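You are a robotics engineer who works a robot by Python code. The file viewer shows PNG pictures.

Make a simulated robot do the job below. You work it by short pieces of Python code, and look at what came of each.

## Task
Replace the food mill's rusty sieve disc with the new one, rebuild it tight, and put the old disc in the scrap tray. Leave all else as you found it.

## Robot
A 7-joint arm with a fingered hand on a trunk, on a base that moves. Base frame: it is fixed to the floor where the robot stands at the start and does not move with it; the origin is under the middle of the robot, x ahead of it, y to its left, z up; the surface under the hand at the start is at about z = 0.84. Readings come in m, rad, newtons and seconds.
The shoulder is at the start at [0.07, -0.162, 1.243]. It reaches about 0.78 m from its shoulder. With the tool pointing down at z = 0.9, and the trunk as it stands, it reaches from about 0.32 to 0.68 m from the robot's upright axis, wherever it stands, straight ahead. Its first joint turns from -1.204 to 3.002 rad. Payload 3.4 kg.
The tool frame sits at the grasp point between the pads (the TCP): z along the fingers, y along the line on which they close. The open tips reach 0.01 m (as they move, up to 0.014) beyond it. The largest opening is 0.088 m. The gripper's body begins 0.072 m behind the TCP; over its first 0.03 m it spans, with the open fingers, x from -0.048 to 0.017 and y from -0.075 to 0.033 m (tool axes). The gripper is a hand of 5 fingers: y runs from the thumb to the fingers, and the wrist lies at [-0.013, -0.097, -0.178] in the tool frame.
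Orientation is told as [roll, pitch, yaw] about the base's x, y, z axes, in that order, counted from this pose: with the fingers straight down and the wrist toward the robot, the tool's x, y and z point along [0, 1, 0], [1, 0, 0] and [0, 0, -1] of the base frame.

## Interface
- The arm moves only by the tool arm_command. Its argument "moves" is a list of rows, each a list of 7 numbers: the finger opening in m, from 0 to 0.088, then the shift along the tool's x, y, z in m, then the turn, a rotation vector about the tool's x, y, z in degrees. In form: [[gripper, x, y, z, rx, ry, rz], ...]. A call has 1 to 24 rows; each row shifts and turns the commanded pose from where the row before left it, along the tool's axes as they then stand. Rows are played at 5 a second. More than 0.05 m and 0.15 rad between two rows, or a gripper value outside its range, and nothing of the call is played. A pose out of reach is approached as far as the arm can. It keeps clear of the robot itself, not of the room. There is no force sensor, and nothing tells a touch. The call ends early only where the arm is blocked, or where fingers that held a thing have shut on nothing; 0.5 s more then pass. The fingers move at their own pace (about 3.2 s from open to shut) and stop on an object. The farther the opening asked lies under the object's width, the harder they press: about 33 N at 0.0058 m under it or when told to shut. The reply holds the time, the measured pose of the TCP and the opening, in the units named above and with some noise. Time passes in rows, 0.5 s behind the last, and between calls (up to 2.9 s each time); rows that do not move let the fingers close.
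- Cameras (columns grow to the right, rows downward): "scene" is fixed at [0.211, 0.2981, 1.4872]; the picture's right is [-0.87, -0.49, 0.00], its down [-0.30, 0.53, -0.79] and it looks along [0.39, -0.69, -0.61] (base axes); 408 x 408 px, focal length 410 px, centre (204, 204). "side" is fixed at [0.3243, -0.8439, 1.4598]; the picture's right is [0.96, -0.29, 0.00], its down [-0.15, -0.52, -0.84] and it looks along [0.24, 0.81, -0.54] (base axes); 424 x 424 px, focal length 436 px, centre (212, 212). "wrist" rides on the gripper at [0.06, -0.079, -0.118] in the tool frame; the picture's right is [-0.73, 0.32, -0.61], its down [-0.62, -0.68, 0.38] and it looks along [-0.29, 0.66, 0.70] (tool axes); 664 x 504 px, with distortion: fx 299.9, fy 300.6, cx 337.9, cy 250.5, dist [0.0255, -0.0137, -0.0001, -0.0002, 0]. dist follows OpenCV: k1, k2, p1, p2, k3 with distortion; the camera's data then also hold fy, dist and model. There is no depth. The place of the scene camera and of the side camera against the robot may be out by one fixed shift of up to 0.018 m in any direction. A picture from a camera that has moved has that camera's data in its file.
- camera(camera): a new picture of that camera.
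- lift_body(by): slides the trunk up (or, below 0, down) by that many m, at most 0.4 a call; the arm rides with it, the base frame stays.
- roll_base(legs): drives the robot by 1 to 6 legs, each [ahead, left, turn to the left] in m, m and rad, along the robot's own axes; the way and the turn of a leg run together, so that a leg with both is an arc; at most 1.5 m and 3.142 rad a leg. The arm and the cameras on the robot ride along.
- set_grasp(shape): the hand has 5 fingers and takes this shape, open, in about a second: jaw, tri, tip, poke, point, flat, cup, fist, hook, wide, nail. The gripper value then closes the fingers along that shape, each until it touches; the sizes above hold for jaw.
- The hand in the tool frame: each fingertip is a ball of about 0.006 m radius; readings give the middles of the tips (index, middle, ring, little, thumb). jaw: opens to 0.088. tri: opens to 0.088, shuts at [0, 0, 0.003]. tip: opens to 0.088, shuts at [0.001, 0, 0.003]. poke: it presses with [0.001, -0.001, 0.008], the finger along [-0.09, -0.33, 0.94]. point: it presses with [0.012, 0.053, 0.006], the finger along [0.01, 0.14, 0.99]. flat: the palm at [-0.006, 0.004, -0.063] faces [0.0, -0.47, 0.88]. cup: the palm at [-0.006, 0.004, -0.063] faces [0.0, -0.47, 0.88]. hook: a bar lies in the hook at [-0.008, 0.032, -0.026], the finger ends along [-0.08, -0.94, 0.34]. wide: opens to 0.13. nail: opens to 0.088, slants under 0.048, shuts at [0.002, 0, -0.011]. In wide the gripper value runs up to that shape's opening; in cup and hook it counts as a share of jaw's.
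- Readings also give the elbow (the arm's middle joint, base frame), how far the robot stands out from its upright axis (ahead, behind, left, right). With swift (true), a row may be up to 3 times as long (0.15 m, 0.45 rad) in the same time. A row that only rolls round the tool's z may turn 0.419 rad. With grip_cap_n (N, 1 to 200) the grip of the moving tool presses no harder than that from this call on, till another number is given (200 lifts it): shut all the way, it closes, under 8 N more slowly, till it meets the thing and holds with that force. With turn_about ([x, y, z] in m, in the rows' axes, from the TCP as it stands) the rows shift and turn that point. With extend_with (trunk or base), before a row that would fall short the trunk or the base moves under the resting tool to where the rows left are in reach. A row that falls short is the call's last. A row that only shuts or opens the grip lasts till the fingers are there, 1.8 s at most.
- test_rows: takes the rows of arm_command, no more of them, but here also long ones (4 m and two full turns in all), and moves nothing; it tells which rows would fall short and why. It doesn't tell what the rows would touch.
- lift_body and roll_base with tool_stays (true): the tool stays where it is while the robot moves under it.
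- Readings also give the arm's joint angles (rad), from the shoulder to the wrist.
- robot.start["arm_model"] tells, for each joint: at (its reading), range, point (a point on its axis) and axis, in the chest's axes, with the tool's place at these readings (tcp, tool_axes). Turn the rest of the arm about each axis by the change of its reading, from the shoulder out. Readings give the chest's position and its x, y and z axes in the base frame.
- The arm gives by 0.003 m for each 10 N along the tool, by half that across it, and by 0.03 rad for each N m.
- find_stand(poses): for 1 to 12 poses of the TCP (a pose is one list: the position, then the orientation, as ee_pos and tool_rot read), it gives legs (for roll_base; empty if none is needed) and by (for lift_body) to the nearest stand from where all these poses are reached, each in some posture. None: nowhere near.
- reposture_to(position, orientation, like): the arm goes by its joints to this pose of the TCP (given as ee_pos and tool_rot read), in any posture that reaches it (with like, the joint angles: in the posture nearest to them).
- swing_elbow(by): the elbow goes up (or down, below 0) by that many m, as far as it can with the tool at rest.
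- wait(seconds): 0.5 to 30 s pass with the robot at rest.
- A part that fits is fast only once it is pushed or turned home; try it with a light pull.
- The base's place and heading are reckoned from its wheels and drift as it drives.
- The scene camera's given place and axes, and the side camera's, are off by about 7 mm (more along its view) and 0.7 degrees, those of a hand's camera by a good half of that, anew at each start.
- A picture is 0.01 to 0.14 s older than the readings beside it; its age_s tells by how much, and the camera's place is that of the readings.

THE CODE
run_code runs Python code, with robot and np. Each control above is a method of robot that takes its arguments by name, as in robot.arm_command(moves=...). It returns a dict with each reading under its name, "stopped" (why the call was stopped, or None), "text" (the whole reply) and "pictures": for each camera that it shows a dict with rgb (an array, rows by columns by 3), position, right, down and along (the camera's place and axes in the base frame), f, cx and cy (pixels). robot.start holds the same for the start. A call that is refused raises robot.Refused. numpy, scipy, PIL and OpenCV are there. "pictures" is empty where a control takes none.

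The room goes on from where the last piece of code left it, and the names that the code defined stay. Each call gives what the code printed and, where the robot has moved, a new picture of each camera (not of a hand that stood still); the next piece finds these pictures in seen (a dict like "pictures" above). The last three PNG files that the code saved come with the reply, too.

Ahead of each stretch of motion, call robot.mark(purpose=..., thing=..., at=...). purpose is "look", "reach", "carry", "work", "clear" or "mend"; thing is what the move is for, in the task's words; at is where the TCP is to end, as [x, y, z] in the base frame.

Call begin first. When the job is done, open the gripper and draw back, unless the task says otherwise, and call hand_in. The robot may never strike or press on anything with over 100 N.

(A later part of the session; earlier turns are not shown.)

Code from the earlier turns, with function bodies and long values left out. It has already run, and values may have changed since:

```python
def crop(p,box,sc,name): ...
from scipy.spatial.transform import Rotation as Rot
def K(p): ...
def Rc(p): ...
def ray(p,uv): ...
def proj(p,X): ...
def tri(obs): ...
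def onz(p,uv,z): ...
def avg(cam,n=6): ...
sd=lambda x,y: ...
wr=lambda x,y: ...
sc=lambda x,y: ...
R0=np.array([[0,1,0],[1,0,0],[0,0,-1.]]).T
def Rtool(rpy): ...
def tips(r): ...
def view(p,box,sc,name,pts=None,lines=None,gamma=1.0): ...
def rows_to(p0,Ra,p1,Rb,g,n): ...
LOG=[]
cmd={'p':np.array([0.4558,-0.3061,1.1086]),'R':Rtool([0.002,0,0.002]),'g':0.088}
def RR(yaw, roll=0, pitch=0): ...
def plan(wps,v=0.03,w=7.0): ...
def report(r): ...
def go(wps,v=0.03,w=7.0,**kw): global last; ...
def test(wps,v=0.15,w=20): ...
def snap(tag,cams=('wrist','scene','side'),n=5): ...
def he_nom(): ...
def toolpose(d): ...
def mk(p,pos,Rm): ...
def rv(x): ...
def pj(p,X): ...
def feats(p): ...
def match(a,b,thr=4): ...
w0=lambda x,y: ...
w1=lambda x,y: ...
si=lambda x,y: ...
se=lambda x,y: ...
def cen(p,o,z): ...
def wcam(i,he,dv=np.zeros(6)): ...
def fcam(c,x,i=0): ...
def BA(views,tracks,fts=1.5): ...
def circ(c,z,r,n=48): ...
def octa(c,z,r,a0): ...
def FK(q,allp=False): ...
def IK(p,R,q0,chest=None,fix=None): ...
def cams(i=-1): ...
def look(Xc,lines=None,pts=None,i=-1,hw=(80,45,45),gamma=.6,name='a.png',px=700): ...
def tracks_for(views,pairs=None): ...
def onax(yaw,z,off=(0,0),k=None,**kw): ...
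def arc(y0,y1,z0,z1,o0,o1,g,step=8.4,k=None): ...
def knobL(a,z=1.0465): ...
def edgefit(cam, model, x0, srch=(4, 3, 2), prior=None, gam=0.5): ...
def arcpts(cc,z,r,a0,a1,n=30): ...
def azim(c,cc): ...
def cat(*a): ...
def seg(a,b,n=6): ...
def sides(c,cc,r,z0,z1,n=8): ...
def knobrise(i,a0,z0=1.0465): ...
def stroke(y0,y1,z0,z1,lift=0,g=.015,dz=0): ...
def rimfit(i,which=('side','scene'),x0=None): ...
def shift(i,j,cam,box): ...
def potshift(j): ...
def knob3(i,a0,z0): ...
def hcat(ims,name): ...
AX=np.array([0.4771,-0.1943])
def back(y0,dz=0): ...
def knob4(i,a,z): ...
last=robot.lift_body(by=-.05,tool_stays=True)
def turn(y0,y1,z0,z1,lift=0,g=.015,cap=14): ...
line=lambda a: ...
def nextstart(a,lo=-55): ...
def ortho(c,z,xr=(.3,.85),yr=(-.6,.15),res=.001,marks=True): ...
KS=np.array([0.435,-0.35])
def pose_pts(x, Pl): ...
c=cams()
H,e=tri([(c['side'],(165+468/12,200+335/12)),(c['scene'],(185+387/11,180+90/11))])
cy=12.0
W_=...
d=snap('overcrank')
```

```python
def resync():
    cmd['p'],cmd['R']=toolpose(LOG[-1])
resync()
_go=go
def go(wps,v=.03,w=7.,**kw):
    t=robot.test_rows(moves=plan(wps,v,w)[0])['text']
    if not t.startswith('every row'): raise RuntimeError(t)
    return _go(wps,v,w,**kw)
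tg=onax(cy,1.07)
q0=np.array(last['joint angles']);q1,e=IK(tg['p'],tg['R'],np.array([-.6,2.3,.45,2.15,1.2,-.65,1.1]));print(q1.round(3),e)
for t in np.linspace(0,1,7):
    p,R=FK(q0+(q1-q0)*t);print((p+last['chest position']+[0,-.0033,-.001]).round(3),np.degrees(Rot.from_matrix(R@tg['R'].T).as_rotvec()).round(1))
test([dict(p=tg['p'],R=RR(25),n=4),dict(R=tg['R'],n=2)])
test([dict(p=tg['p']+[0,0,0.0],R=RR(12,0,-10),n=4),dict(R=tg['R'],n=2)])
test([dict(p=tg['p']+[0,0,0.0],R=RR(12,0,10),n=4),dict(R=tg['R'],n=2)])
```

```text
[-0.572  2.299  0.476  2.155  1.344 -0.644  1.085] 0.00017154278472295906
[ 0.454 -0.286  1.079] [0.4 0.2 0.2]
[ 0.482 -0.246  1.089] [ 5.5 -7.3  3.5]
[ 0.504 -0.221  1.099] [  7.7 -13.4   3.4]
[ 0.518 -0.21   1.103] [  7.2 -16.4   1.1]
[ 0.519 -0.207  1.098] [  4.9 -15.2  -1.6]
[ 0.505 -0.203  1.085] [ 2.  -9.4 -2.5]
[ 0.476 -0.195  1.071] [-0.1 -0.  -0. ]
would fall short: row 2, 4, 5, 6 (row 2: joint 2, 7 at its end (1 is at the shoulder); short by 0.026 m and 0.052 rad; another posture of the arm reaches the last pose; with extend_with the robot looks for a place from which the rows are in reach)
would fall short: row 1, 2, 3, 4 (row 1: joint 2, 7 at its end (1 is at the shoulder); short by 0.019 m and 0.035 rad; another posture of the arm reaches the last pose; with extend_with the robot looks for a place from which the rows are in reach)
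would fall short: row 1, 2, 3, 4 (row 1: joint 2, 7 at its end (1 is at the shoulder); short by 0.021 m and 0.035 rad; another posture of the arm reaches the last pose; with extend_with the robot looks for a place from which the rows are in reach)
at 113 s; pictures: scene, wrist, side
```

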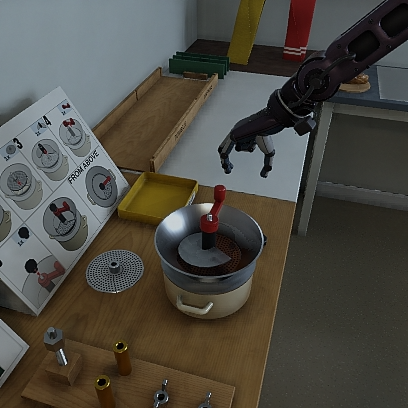

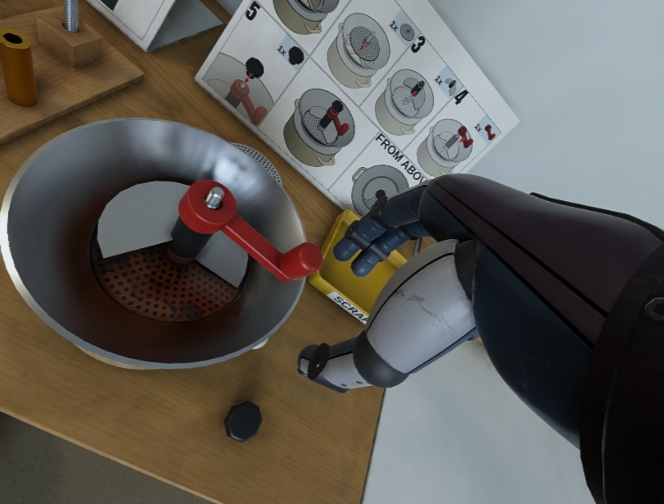

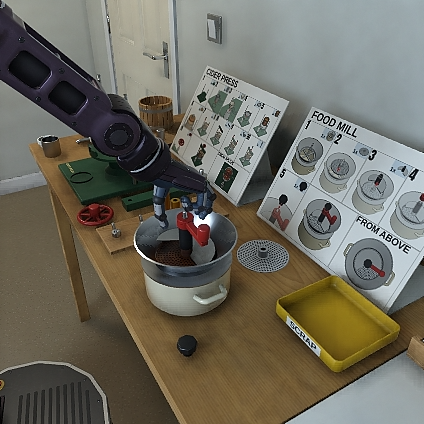

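```python
def rpy(R): return [float(a) for a in Rot.from_matrix(R@R0.T).as_euler('xyz')]
def repost(p,R,like):
    global last
    last=robot.reposture_to(position=[float(a) for a in p],orientation=rpy(R),like=[float(a) for a in like]);cmd.update(p=np.array(p,float),R=R);report(last)
repost(tg['p'],tg['R'],q1)
go([onax(cy,1.04,g=.048,n=1),dict(p=onax(cy,1.0145)['p'],R=RR(cy,3),n=2)])
d=snap('atcrank');print(toolpose(d)[0],cmd['p'],RR(cy,3)[:,0])
look([*AX,1.02],pts=tips(last),lines=[circ(AX,1.031,.004),circ(AX,1.0213,.0163)],px=600,hw=(70,35,35))
```

```text
t 115.6 pos [0.477, -0.1941, 1.0707] rpy [-0.2 -0.2 12. ] w 0.0487 err mm [1.4 0.2 0.7] deg [-0.18 -0.27 -0.03] stop None q [-0.56, 2.306, 0.459, 2.152, 1.344, -0.632, 1.082] chest [0.0013, -0.0017, 1.1939]
t 116.7 pos [0.4755, -0.194, 1.0136] rpy [ 3.   0.1 12.1] w 0.0479 err mm [-0.1  0.3 -0.9] deg [-0.03  0.05  0.15] stop None q [-0.742, 2.255, 0.471, 2.154, 1.091, -0.576, 1.253] chest [0.0017, -0.0019, 1.1939]
[ 0.47493558 -0.19438345  1.0137178 ] [ 0.47557041 -0.19431842  1.0145    ] [-0.20762676  0.97680708  0.05233596]
at 117 s; pictures: scene, wrist, side, a.png
```

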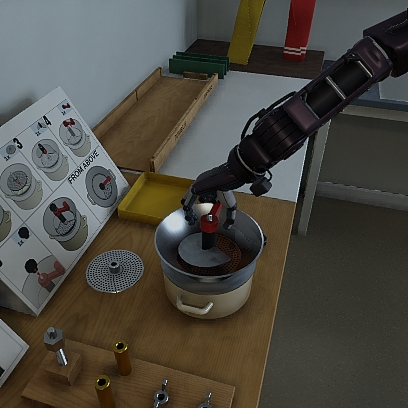

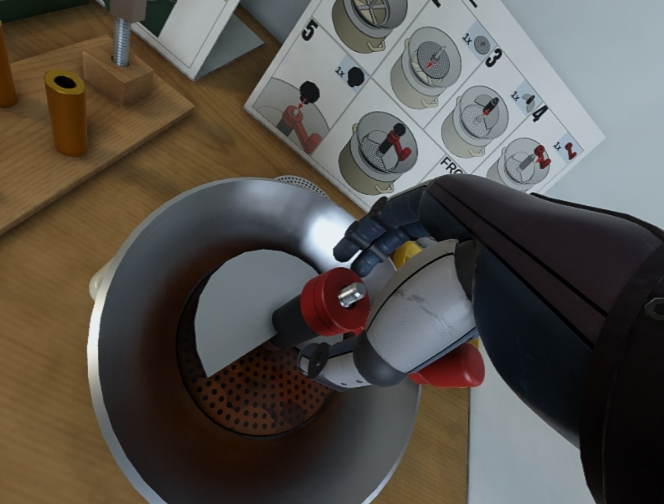

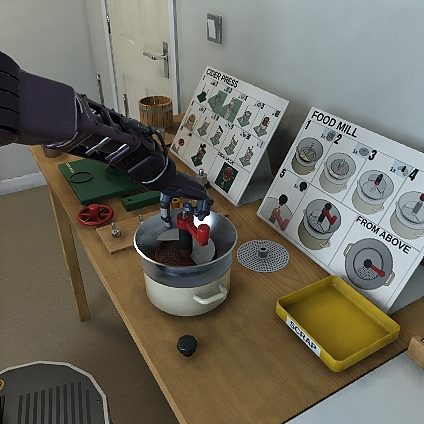

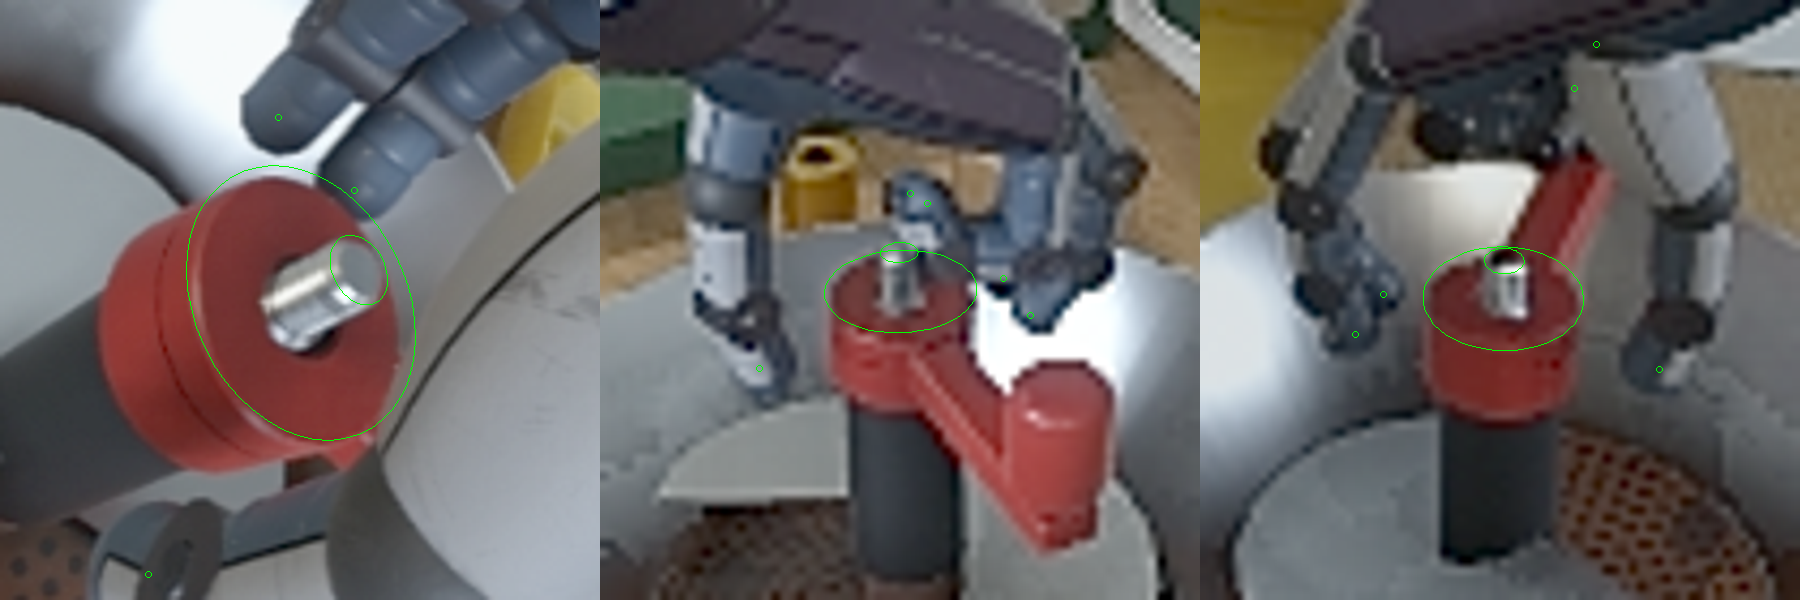

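```python
go([dict(d=[.0005,0,0],g=.038,n=1),dict(g=.015,n=1),dict(n=1)],grip_cap_n=14)
d=snap('gripcrank');print(toolpose(d)[0],last['fingertips']);iCG=len(LOG)-1
CS=np.array([0.445,-0.425])
robot.mark(purpose='carry',thing="food mill's red crank",at=[*CS,.856])
go([dict(d=[0,0,.005],R=RR(cy,0),n=2),dict(d=[0,0,.015],n=3),dict(d=[0,0,.025],n=2)])
d=snap('crankoff');print(toolpose(d)[0],last['fingertips'],potshift(len(LOG)-1));iCO=len(LOG)-1
look([*AX,1.025],px=600,hw=(70,40,40),gamma=.5)
```

```text
t 118.8 pos [0.4754, -0.1935, 1.0137] rpy [ 3.   0.1 12.1] w 0.0253 err mm [-0.7  0.8 -0.8] deg [-0.03  0.05  0.15] stop None q [-0.742, 2.255, 0.471, 2.155, 1.091, -0.578, 1.253] chest [0.0015, -0.0015, 1.1939]
[ 0.47480063 -0.19389193  1.01383122] [[0.008, 0.0173, 0.0032], [-0.0064, 0.0172, 0.0031], [-0.0212, -0.0064, -0.0512], [-0.0297, -0.0079, -0.0555], [-0.0011, -0.0178, 0.0016]]
t 120.7 pos [0.4779, -0.1952, 1.061] rpy [ 0.3 -0.1 12. ] w 0.0251 err mm [ 1.8 -0.9  1.5] deg [ 0.29  0.   -0.03] stop None q [-0.585, 2.309, 0.447, 2.149, 1.311, -0.609, 1.108] chest [0.0012, -0.0017, 1.1939]
[ 0.47701768 -0.19545788  1.06065325] [[0.008, 0.0173, 0.0032], [-0.0064, 0.0172, 0.0031], [-0.021, -0.0055, -0.0549], [-0.0313, -0.0055, -0.0594], [-0.0011, -0.0178, 0.0016]] (array([ 0.01, -0.1 ]), [[0.05, 0.03], [0.04, -0.01]])
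at 121 s; pictures: scene, wrist, side, a.png
```

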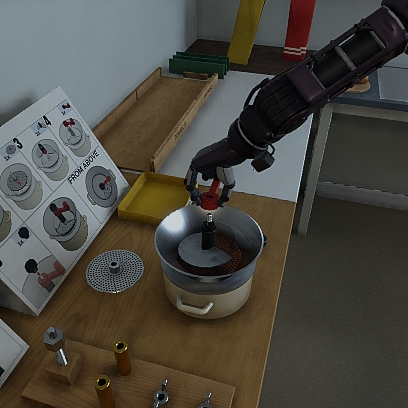

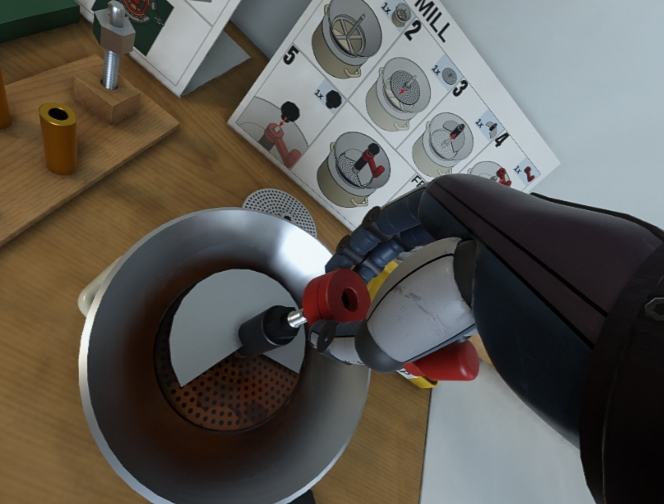

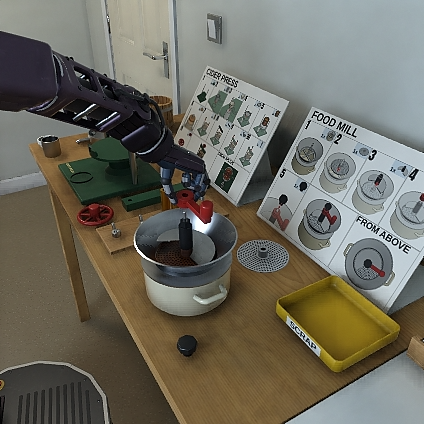

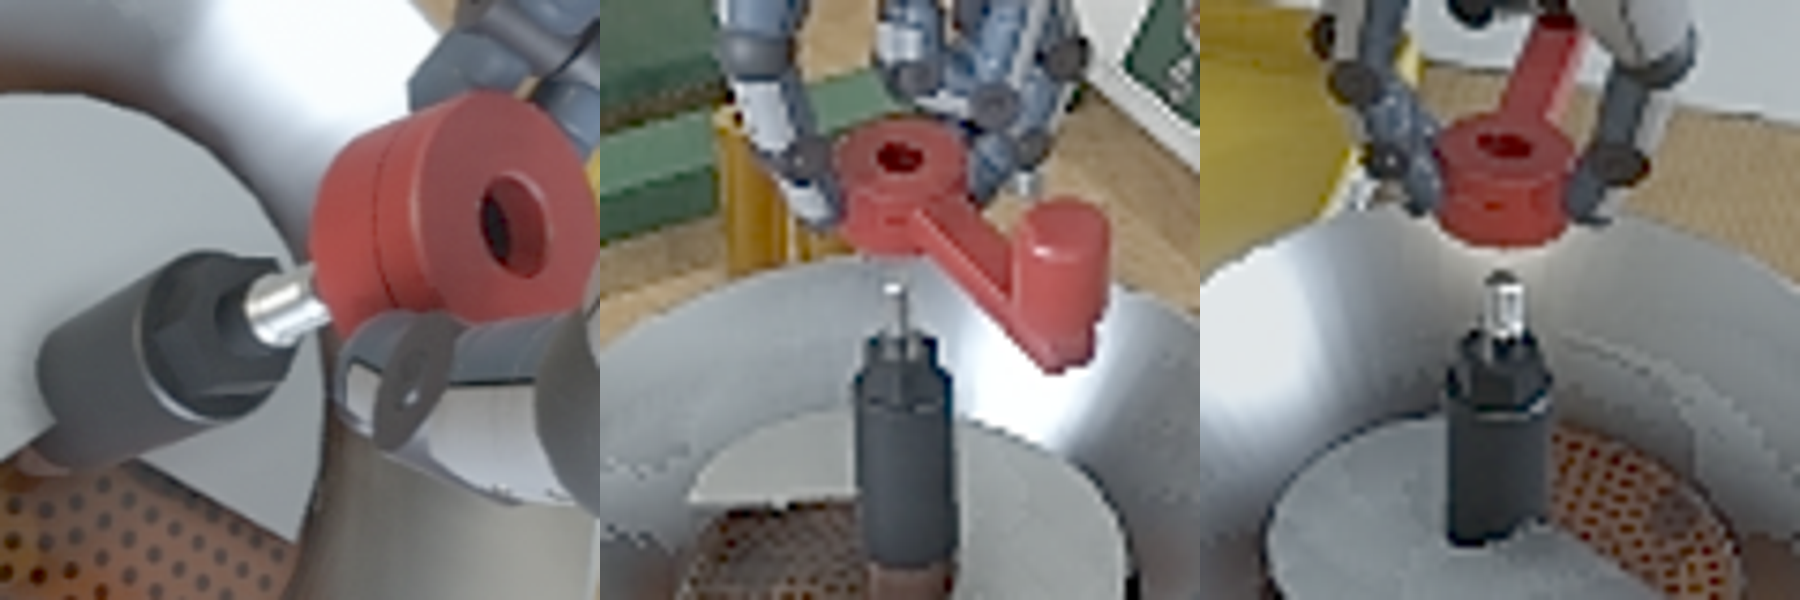

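```python
def boxl(x0,x1,hw,z0,z1):
    t=np.array([[x0,-hw],[x1,-hw],[x1,hw],[x0,hw]]);return [np.c_[t,np.full(4,z)] for z in(z0,z1)]
CRK=boxl(.015,.076,.007,.012,.018)+[circ([0,0],0,.016),circ([0,0],.02,.016),circ([.069,0],.041,.011),circ([0,0],.02,.0055)]
def helix(r,t0=0,t1=240,n=49,zl=.9345,zh=.9656):
    t=np.linspace(t0,t1,n);return np.c_[r*np.cos(np.radians(t)),r*np.sin(np.radians(t)),zl+(zh-zl)*t/240-.9505]
def hexa(z,r=.0104,a0=0):
    a=np.radians(a0+60*np.arange(7));return np.c_[r*np.cos(a),r*np.sin(a),np.full(7,z)]
BLD=[np.vstack([helix(.0125)[:1],helix(.056),helix(.0125)[-1:]]),circ([0,0],0,.0115),circ([0,0],.0508,.0115),hexa(.0628),circ([0,0],.0628,.005)]
xcr=np.r_[AX,1.0013,0,0,-76.8];xbl=np.r_[AX,.9505,0,0,-76.8]
LL=[pose_pts(xcr,O) for O in CRK]
hcat([view(cams(0)['wrist'],(90,190,280,300),4.5,None,lines=LL,gamma=.6),view(cams(6)['wrist'],(190,280,330,490),3.5,None,lines=LL,gamma=.6),view(cams(0)['side'],(170,205,215,250),12,None,lines=LL,gamma=.6)],'a.png')
LL=[pose_pts(xbl,O) for O in BLD]
hcat([view(cams(0)['wrist'],(10,180,215,345),4.3,None,lines=LL,gamma=.6),view(cams()['wrist'],(155,255,325,405),5.3,None,lines=LL,gamma=.45)],'b.png')
```

```text
at 121 s; pictures: a.png, b.png
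```

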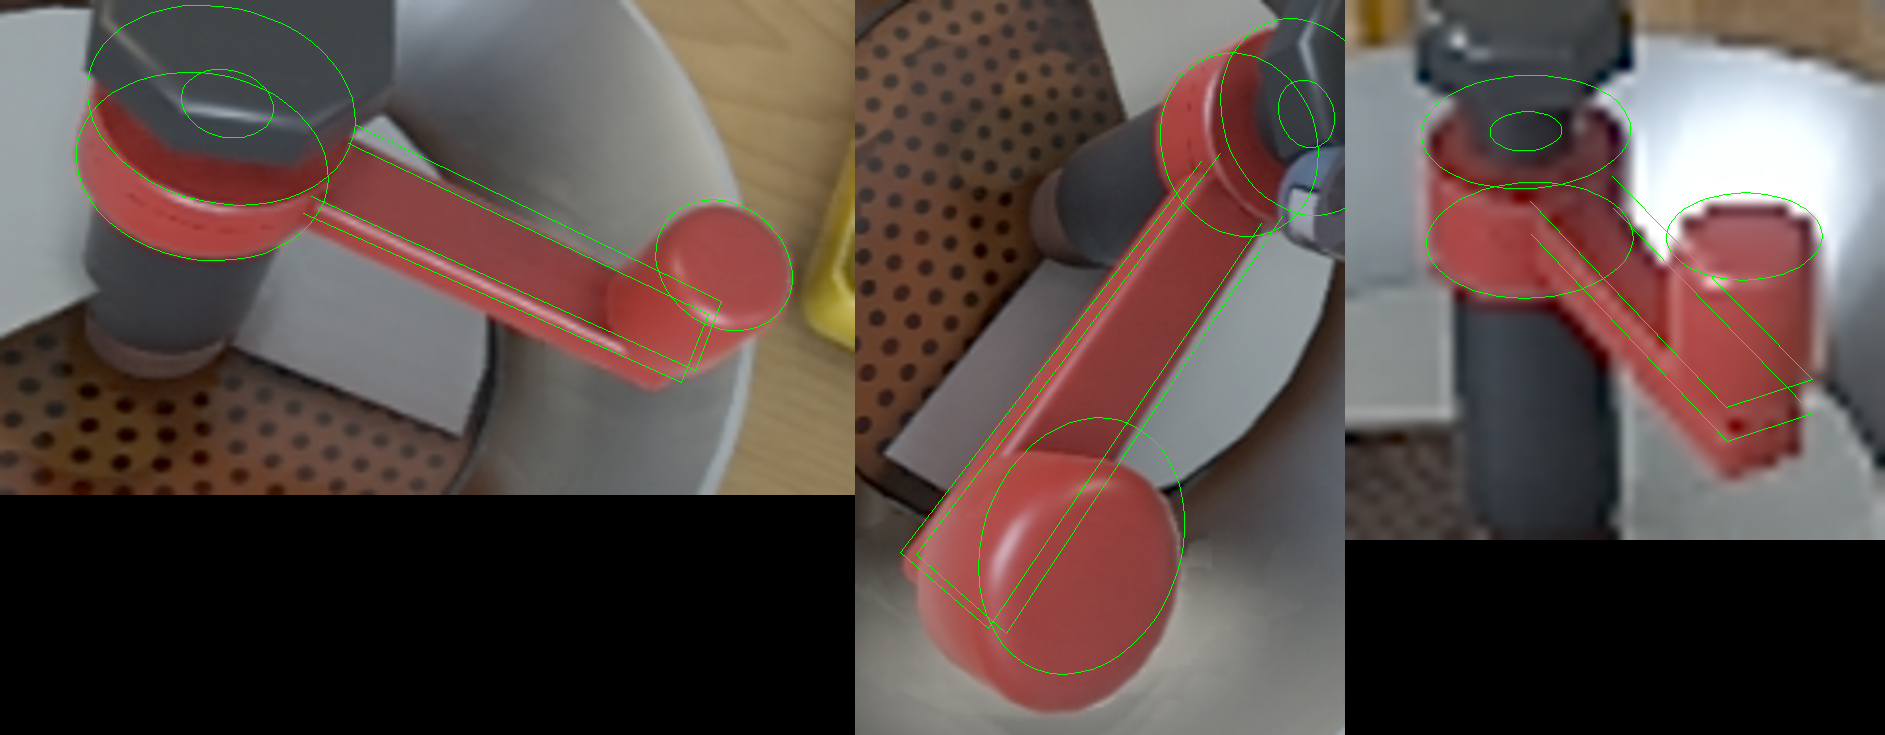

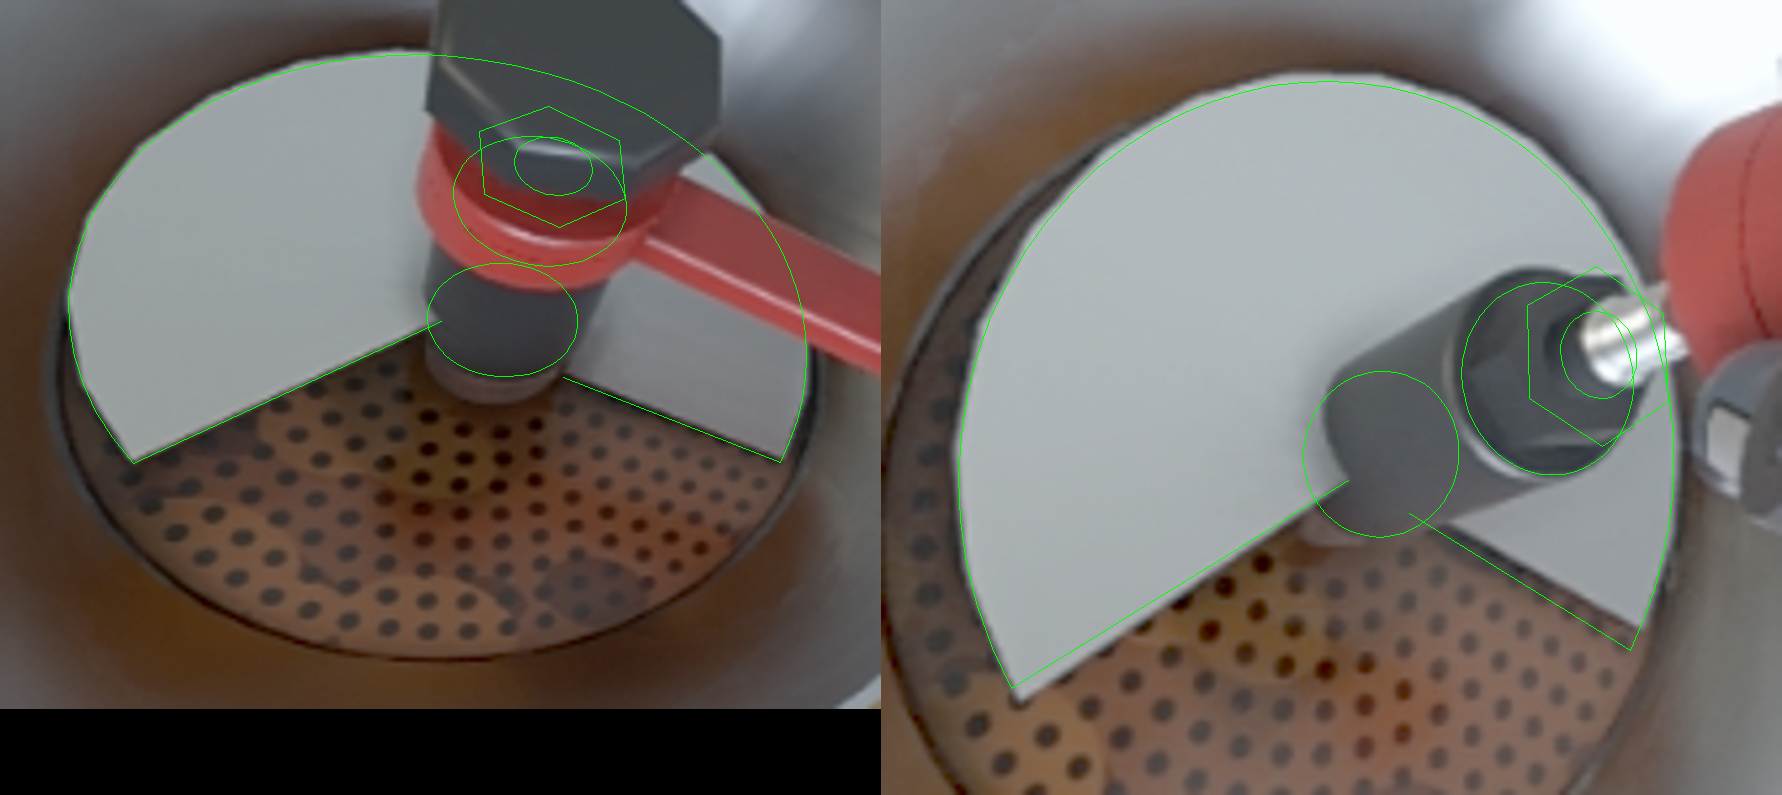

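```python
CRK=boxl(.015,.075,.0065,.006,.014)+[circ([0,0],0,.016),circ([0,0],.019,.016),circ([.069,0],.0405,.0105),circ([0,0],.019,.0055)]
BLD=[BLD[0],circ([0,0],0,.012),circ([0,0],.0508,.012),hexa(.0608,a0=30),circ([0,0],.0608,.0055)]
py=8
go([dict(p=[.472,-.23,1.066],n=1),dict(p=[.455,-.36,1.04],R=RR(py,3),n=4),dict(p=[.447,-.415,.97],R=RR(py,5),n=3),dict(p=[*CS,.90],n=2),dict(p=[*CS,.865],n=2),dict(p=[*CS,.855],n=3)])
d=snap('crankdown');print(toolpose(d)[0],last['fingertips'])
look([CS[0],CS[1]-.02,.855],px=700,hw=(110,45,0),gamma=.5)
```

```text
t 124.0 pos [0.4452, -0.4258, 0.8544] rpy [5.  0.1 8.1] w 0.0235 err mm [ 0.2 -0.8 -0.6] deg [0.03 0.06 0.14] stop None q [0.014, 1.274, -0.248, 1.569, 1.435, -0.716, -0.133] chest [0.001, -0.0032, 1.1949]
[ 0.44487808 -0.42653576  0.85449662] [[0.0084, 0.0162, 0.0031], [-0.0075, 0.0179, 0.0032], [-0.0209, -0.004, -0.0551], [-0.0312, -0.0037, -0.0597], [-0.0011, -0.0178, 0.0016]]
at 124 s; pictures: scene, wrist, side, a.png
```

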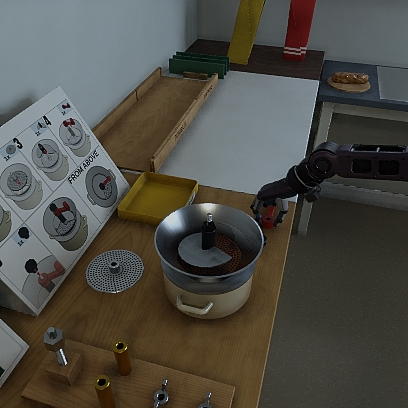

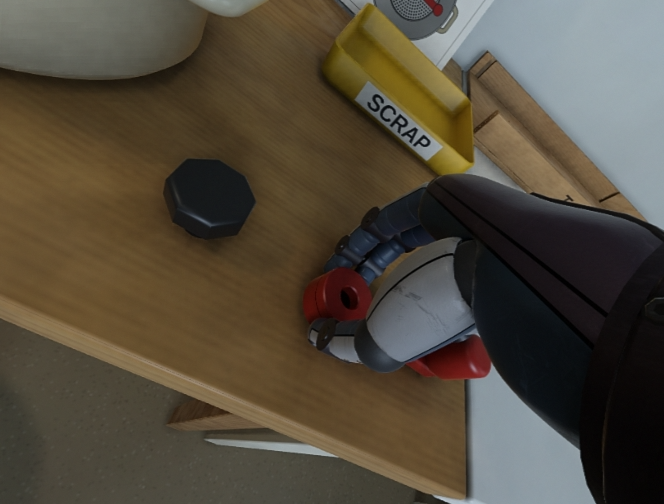

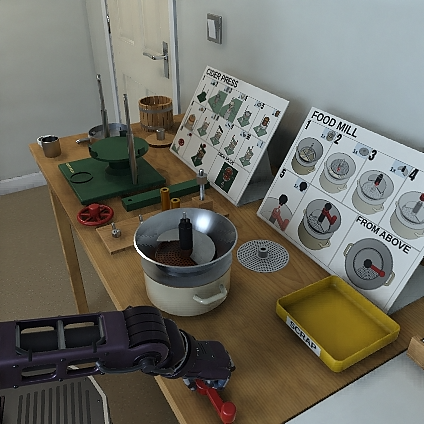

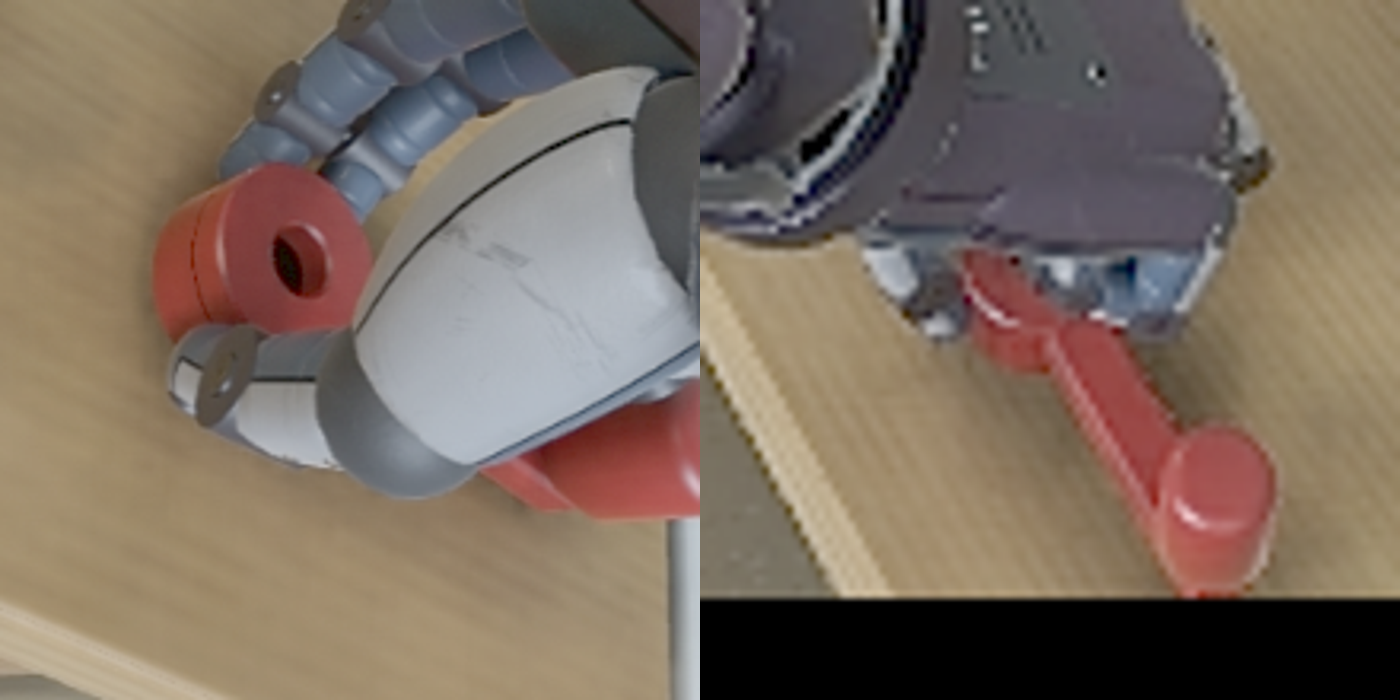

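```python
robot.mark(purpose='clear',thing="food mill's red crank",at=[*CS,.92])
go([dict(g=.034,n=1),dict(g=.046,n=1)])
d=snap('crankleft');iC=len(LOG)-1
by=10
kc=np.array([0.0003,0.0012,0])
W_=[dict(d=[0,0,.04],n=2),dict(p=[.45,-.40,.98],R=RR(py,0),n=2),dict(p=[.46,-.33,1.04],n=2),dict(p=[.47,-.245,1.06],R=RR(by),n=2,g=.042),onax(by,1.048,n=2),onax(by,1.02,n=1),onax(by,.997,n=2)]
test(W_)
look([CS[0],CS[1]-.02,.855],px=700,hw=(110,45,0),gamma=.5)
from scipy.spatial import ConvexHull
pts=np.vstack([helix(.057,n=25)-[0,0,.0015],helix(.0125,n=25)-[0,0,.0015],circ([0,0],0,.012),circ([0,0],.06,.01)])
for com in([-.003,.005,.02],[-.005,.009,.012],[-.007,.012,.005]):
    def h(t): return -((pts-com)@rv([t[0],t[1],0]).T)[:,2].min()
    G=[(h(np.radians([a,b])),a,b) for a in np.arange(-25,25,.5) for b in np.arange(-28,0,.5)];print(com,min(G))
```

```text
t 126.0 pos [0.445, -0.4259, 0.8547] rpy [4.9 0.1 8.1] w 0.0454 err mm [ 0.  -0.9 -0.3] deg [-0.08  0.05  0.14] stop None q [0.014, 1.276, -0.246, 1.569, 1.435, -0.716, -0.133] chest [0.0009, -0.0032, 1.1949]
every row is in reach
[-0.003, 0.005, 0.02] (np.float64(0.03097365283830311), np.float64(5.5), np.float64(-18.5))
[-0.005, 0.009, 0.012] (np.float64(0.02293554229029273), np.float64(-1.0), np.float64(-17.0))
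[-0.007, 0.012, 0.005] (np.float64(0.015605592740202318), np.float64(-3.0), np.float64(-16.0))
at 126 s; pictures: scene, wrist, side, a.png
```

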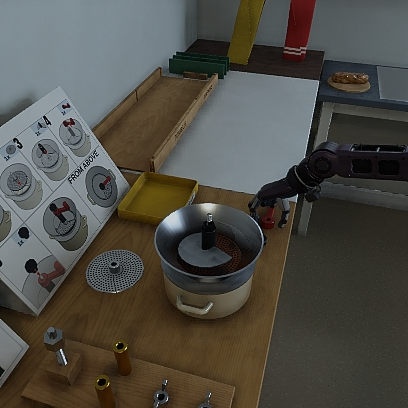

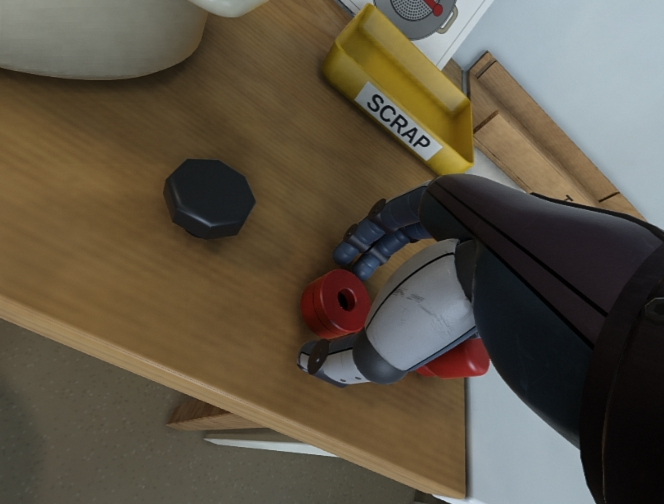

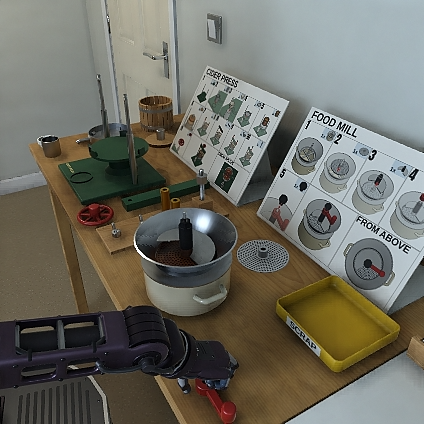

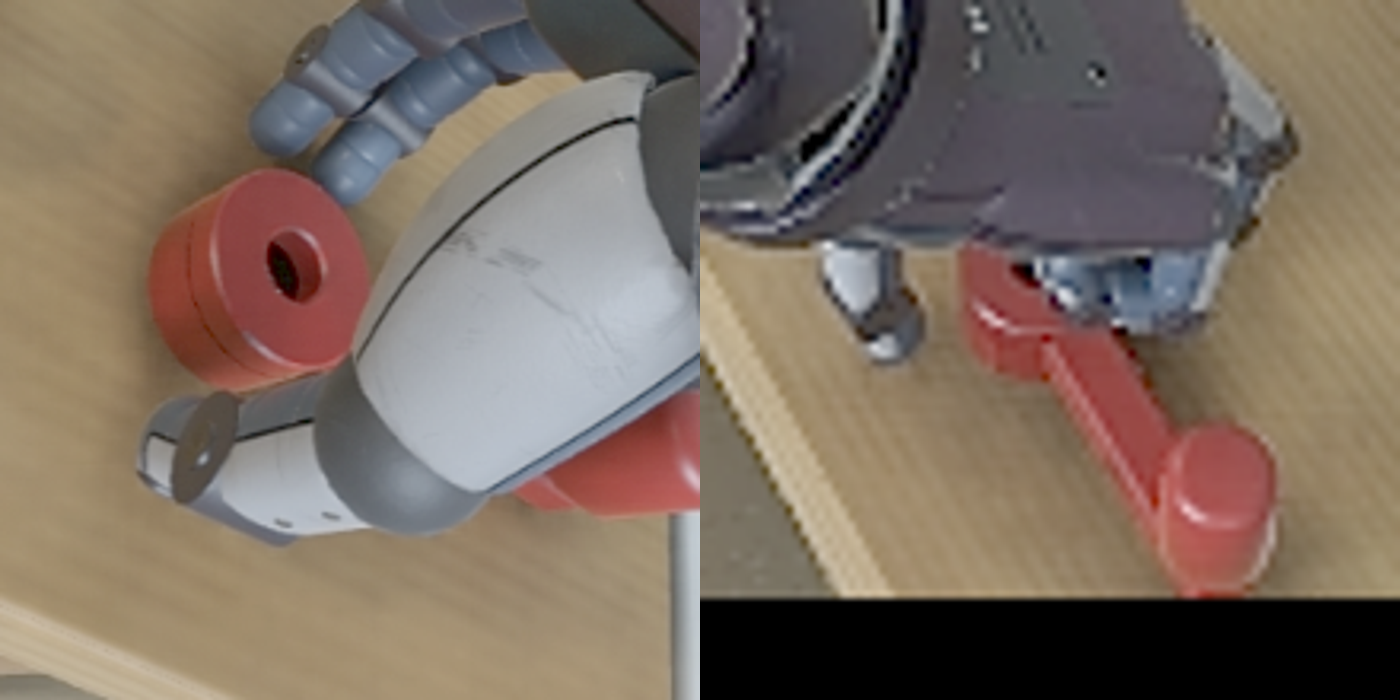

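```python
robot.mark(purpose='reach',thing="food mill's blade",at=[*AX,.997])
go(W_)
d=snap('atblade');print(toolpose(d)[0],cmd['p'])
xbl=np.r_[AX,.9505,0,0,-73.8]
look([*AX,1.0],pts=tips(last),lines=[pose_pts(xbl,O) for O in BLD]+[circ(AX,1.0305,.004)],px=600,hw=(70,35,35),gamma=.5)
```

```text
t 129.1 pos [0.4783, -0.1938, 0.998] rpy [ 0.1 -0.2 10. ] w 0.0426 err mm [2.3 1.  1. ] deg [ 0.14 -0.15 -0.03] stop None q [1.265, 1.124, -1.264, 2.173, 0.981, -1.248, 0.908] chest [0.0003, -0.002, 1.1924]
[ 0.47730311 -0.19452547  0.99799317] [ 0.47597033 -0.19480382  0.997     ]
at 129 s; pictures: scene, wrist, side, a.png
```

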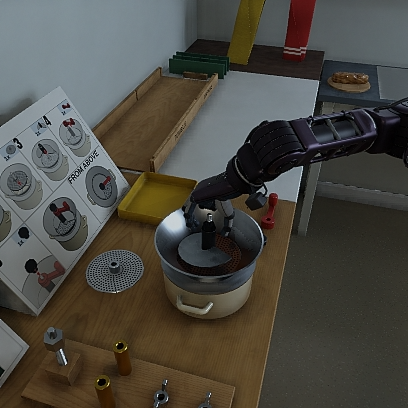

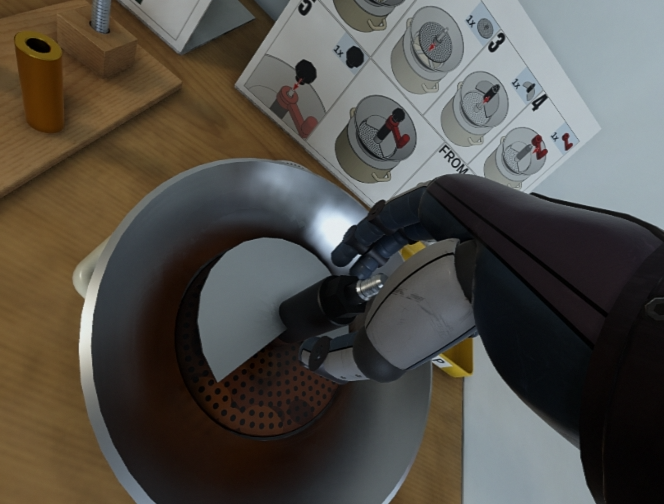

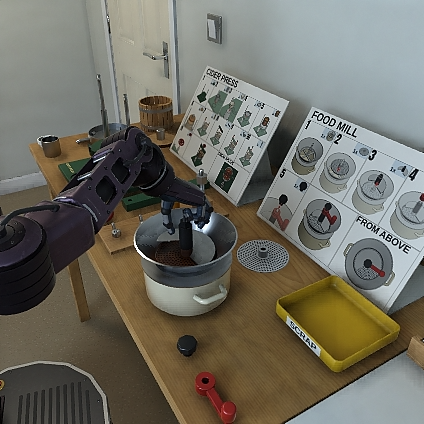

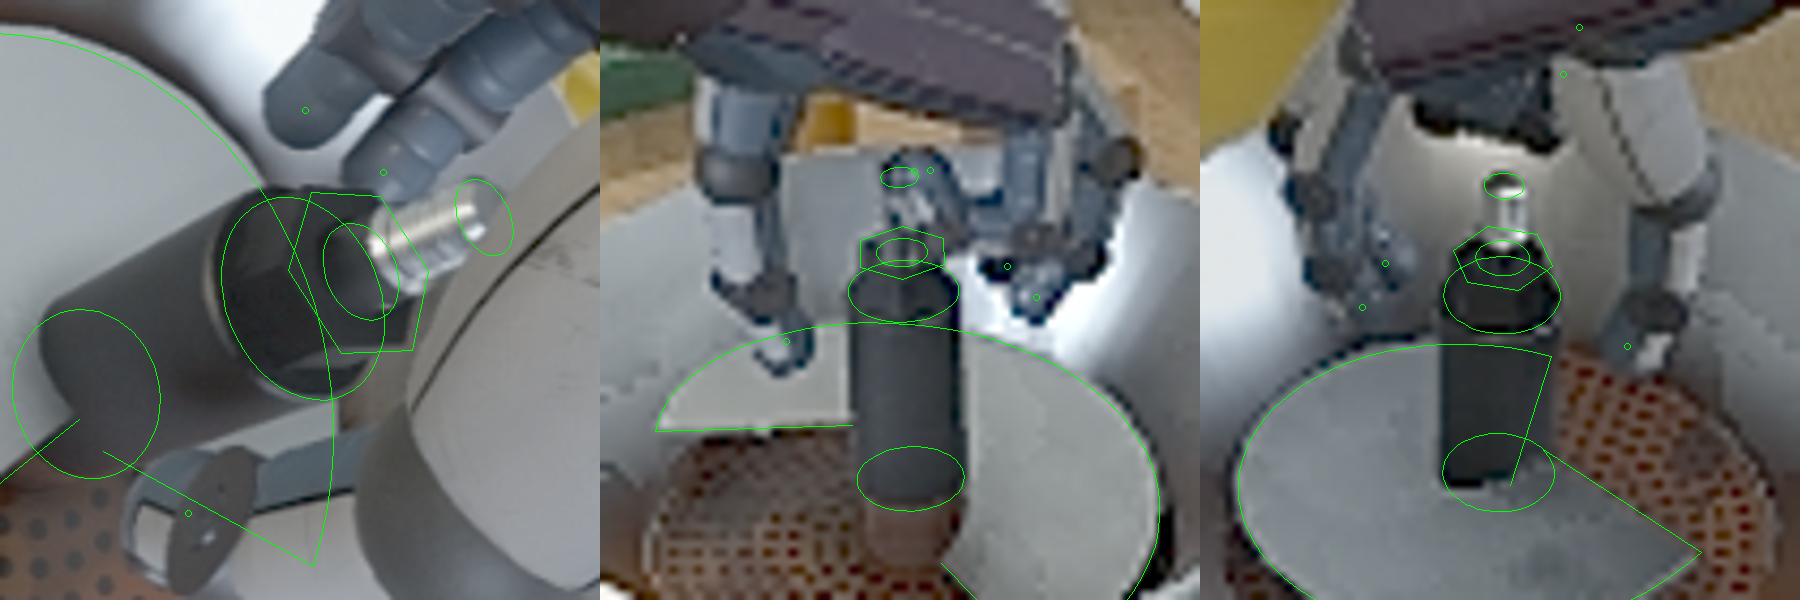

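```python
print(last['elbow'])
go([dict(d=[-.001,.0003,-.001],g=.03,n=1),dict(g=.008,n=1),dict(n=1)],grip_cap_n=14)
d=snap('gripblade');print(toolpose(d)[0],last['fingertips']);iBG=len(LOG)-1
BS=np.array([.552,-.415])
robot.mark(purpose='carry',thing="food mill's blade",at=[*BS,.90])
go([dict(d=[0.0005,0,.01],n=2),dict(d=[0.0005,0,.04],n=4)])
d=snap('bladeup1');print(toolpose(d)[0],last['fingertips'],potshift(len(LOG)-1))
look([*AX,1.02],px=600,hw=(110,55,55),gamma=.5)
```

```text
[0.223, -0.428, 1.1563]
t 131.5 pos [0.4754, -0.1953, 0.9958] rpy [ 0.1 -0.2 10. ] w 0.0179 err mm [ 0.4 -0.8 -0.2] deg [ 0.14 -0.15 -0.03] stop None q [1.26, 1.129, -1.264, 2.182, 0.974, -1.246, 0.913] chest [0.0011, -0.0032, 1.1918]
[ 0.4754549  -0.1948306   0.99597198] [[0.0079, 0.0158, 0.0037], [-0.0082, 0.0139, 0.0033], [-0.0214, -0.0055, -0.0548], [-0.0311, -0.0055, -0.0592], [-0.0005, -0.0162, 0.002]]
t 133.3 pos [0.475, -0.194, 1.0479] rpy [ 0.1 -0.2 10.1] w 0.0177 err mm [-1.   0.5  1.9] deg [ 0.14 -0.15  0.08] stop None q [1.443, 1.129, -1.288, 2.18, 1.122, -1.318, 0.892] chest [0.002, -0.0028, 1.1935]
[ 0.47459508 -0.19485752  1.04796222] [[0.0079, 0.0158, 0.0037], [-0.0093, 0.0138, 0.0023], [-0.021, -0.004, -0.0544], [-0.0312, -0.005, -0.0602], [-0.0004, -0.0149, 0.0022]] (array([-0.05, -0.17]), [[0.03, 0.04], [0.09, -0.03]])
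at 133 s; pictures: scene, wrist, side, a.png
```

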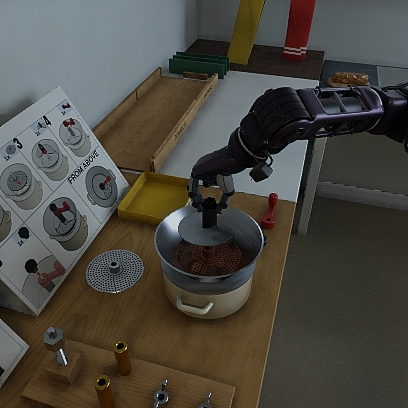

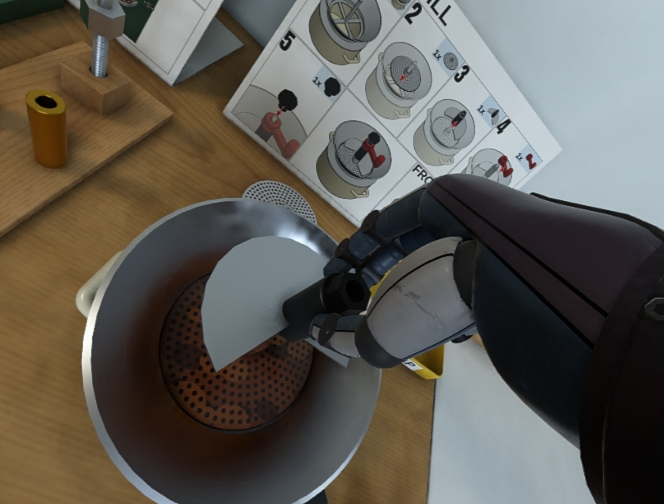

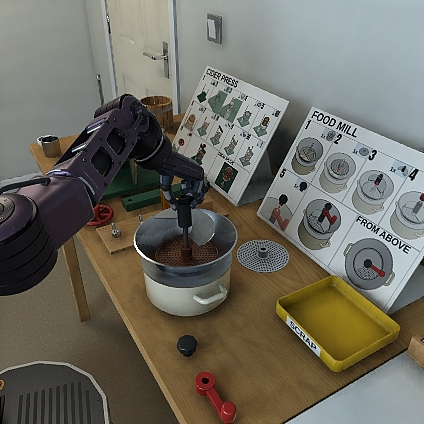

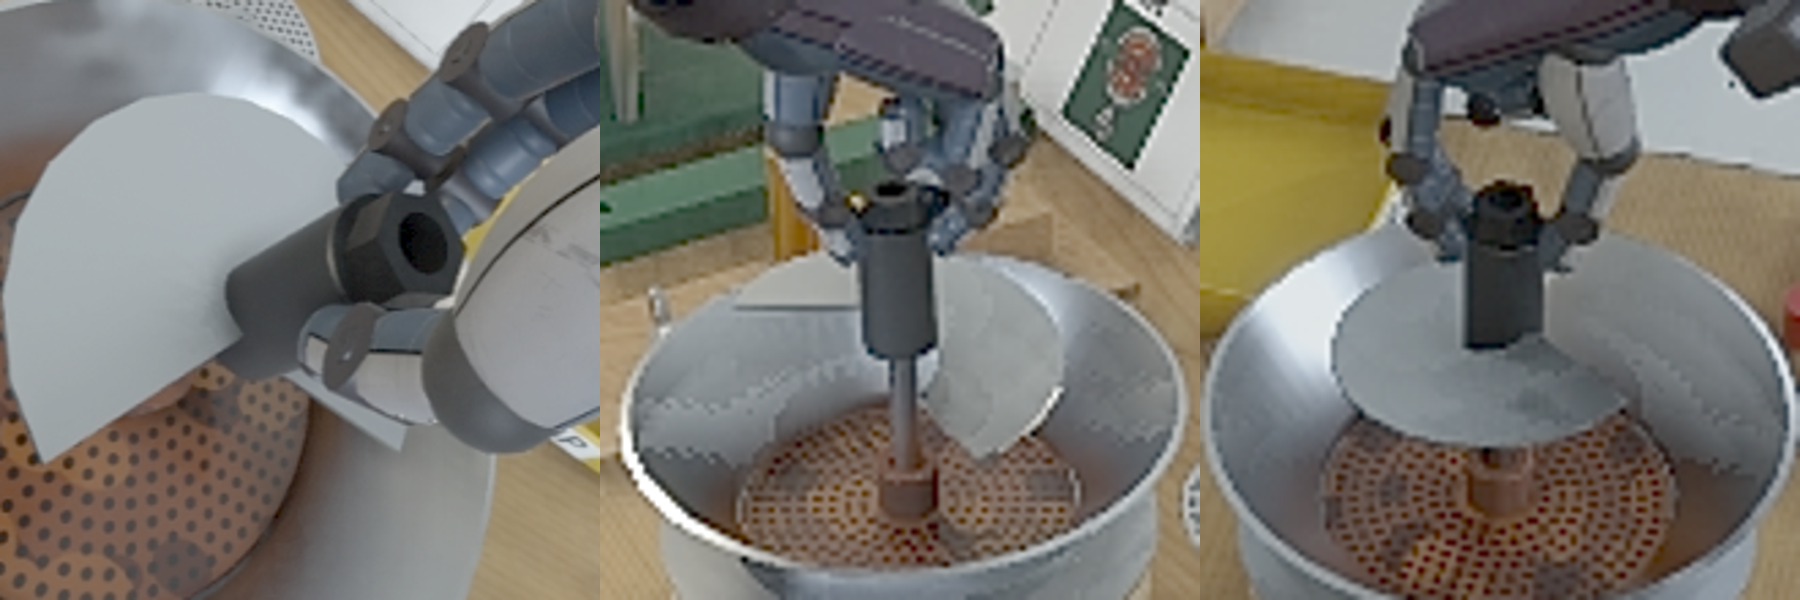

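```python
W_=[dict(d=[.0005,0,.04],n=3),dict(d=[0,0,.025],n=1),dict(p=[.49,-.24,1.115],n=2),dict(p=[.53,-.36,1.09],R=RR(12,-6),n=4),dict(p=[.548,-.41,1.04],R=RR(14,-12),n=2),dict(p=[*BS,.93],R=RR(14,-17),n=4)]
go(W_)
d=snap('bladeover');print(toolpose(d)[0],last['fingertips'],last['elbow'])
def T_of(x): return rv([x[3],x[4],0])@rv([0,0,np.radians(x[5])]),np.array(x[:3])
def x_of(R,p):
    z=R[:,2];ax=np.cross([0,0,1],z);n=np.linalg.norm(ax);t=ax/max(n,1e-9)*np.arctan2(n,z[2]);S=rv(t).T@R
    return np.r_[p,t[:2],np.degrees(np.arctan2(S[1,0],S[0,0]))]
def carry(x,i,j):
    p0,Ra=toolpose(LOG[i]);p1,Rb=toolpose(LOG[j]);R,p=T_of(x);return x_of(Rb@Ra.T@R,p1+Rb@Ra.T@(p-p0))
def tang(Pl): T=np.gradient(Pl,axis=0);return Pl,T/np.linalg.norm(T,axis=1)[:,None]
def place(x,PT): R,p=T_of(x);return PT[0]@R.T+p,PT[1]@R.T
def loccam(x,c): R,p=T_of(x);return {'position':R.T@(c['position']-p)}
RB=.0565
def blade_model(x,c):
    lc=loccam(x,c)
    if 'dist' in c:
        return place(x,cat(tang(helix(RB,85,237,40)),seg(helix(.014)[-1],helix(RB)[-1],14),sides(lc,np.zeros(2),.012,.018,.036,8)))
    return place(x,cat(tang(helix(RB,3,100,15)),seg(helix(.014)[-1],helix(RB)[-1],8),seg(helix(.014)[0],helix(RB)[0],8),sides(lc,np.zeros(2),.012,.003,.036,6)))
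PRI=np.array([.003,.003,.003,.05,.05,5])
xg,e=edgefit(cams(iBG)['wrist'],blade_model,xbl,prior=np.array([.0005,.0005,.0003,.01,.01,5]));print(xg,e)
x0=carry(xg,iBG,-1);xb,e=edgefit(cams()['wrist'],blade_model,x0,srch=(6,4,3,2),prior=PRI);print(x0,xb,e)
look(xb[:3]+[0,0,.01],lines=[pose_pts(xb,O) for O in BLD],px=800,hw=(110,55,0),gamma=.5)
```

```text
t 137.1 pos [0.5491, -0.4154, 0.9274] rpy [-16.8   0.2  14.2] w 0.0174 err mm [-2.9 -0.4 -2.6] deg [0.11 0.2  0.15] stop None q [1.491, 1.236, -1.773, 1.529, 1.129, -0.686, 0.199] chest [0.0002, -0.0031, 1.1915]
[ 0.54877225 -0.41586693  0.92836273] [[0.0069, 0.0148, 0.0031], [-0.0093, 0.0138, 0.0023], [-0.021, -0.004, -0.0544], [-0.0312, -0.005, -0.0602], [0.0003, -0.0157, 0.0014]] [0.1984, -0.4454, 1.1762]
[  0.47743492  -0.19390006   0.95053665  -0.03435538  -0.00439224
 -72.31502285] 0.25
[  0.55366162  -0.42771722   0.88471848  -0.32196598  -0.07333565
 -68.1487652 ] [  0.55392003  -0.42820004   0.88351109  -0.3050719   -0.0635048
 -71.66911278] 0.15
at 137 s; pictures: scene, wrist, side, a.png
```

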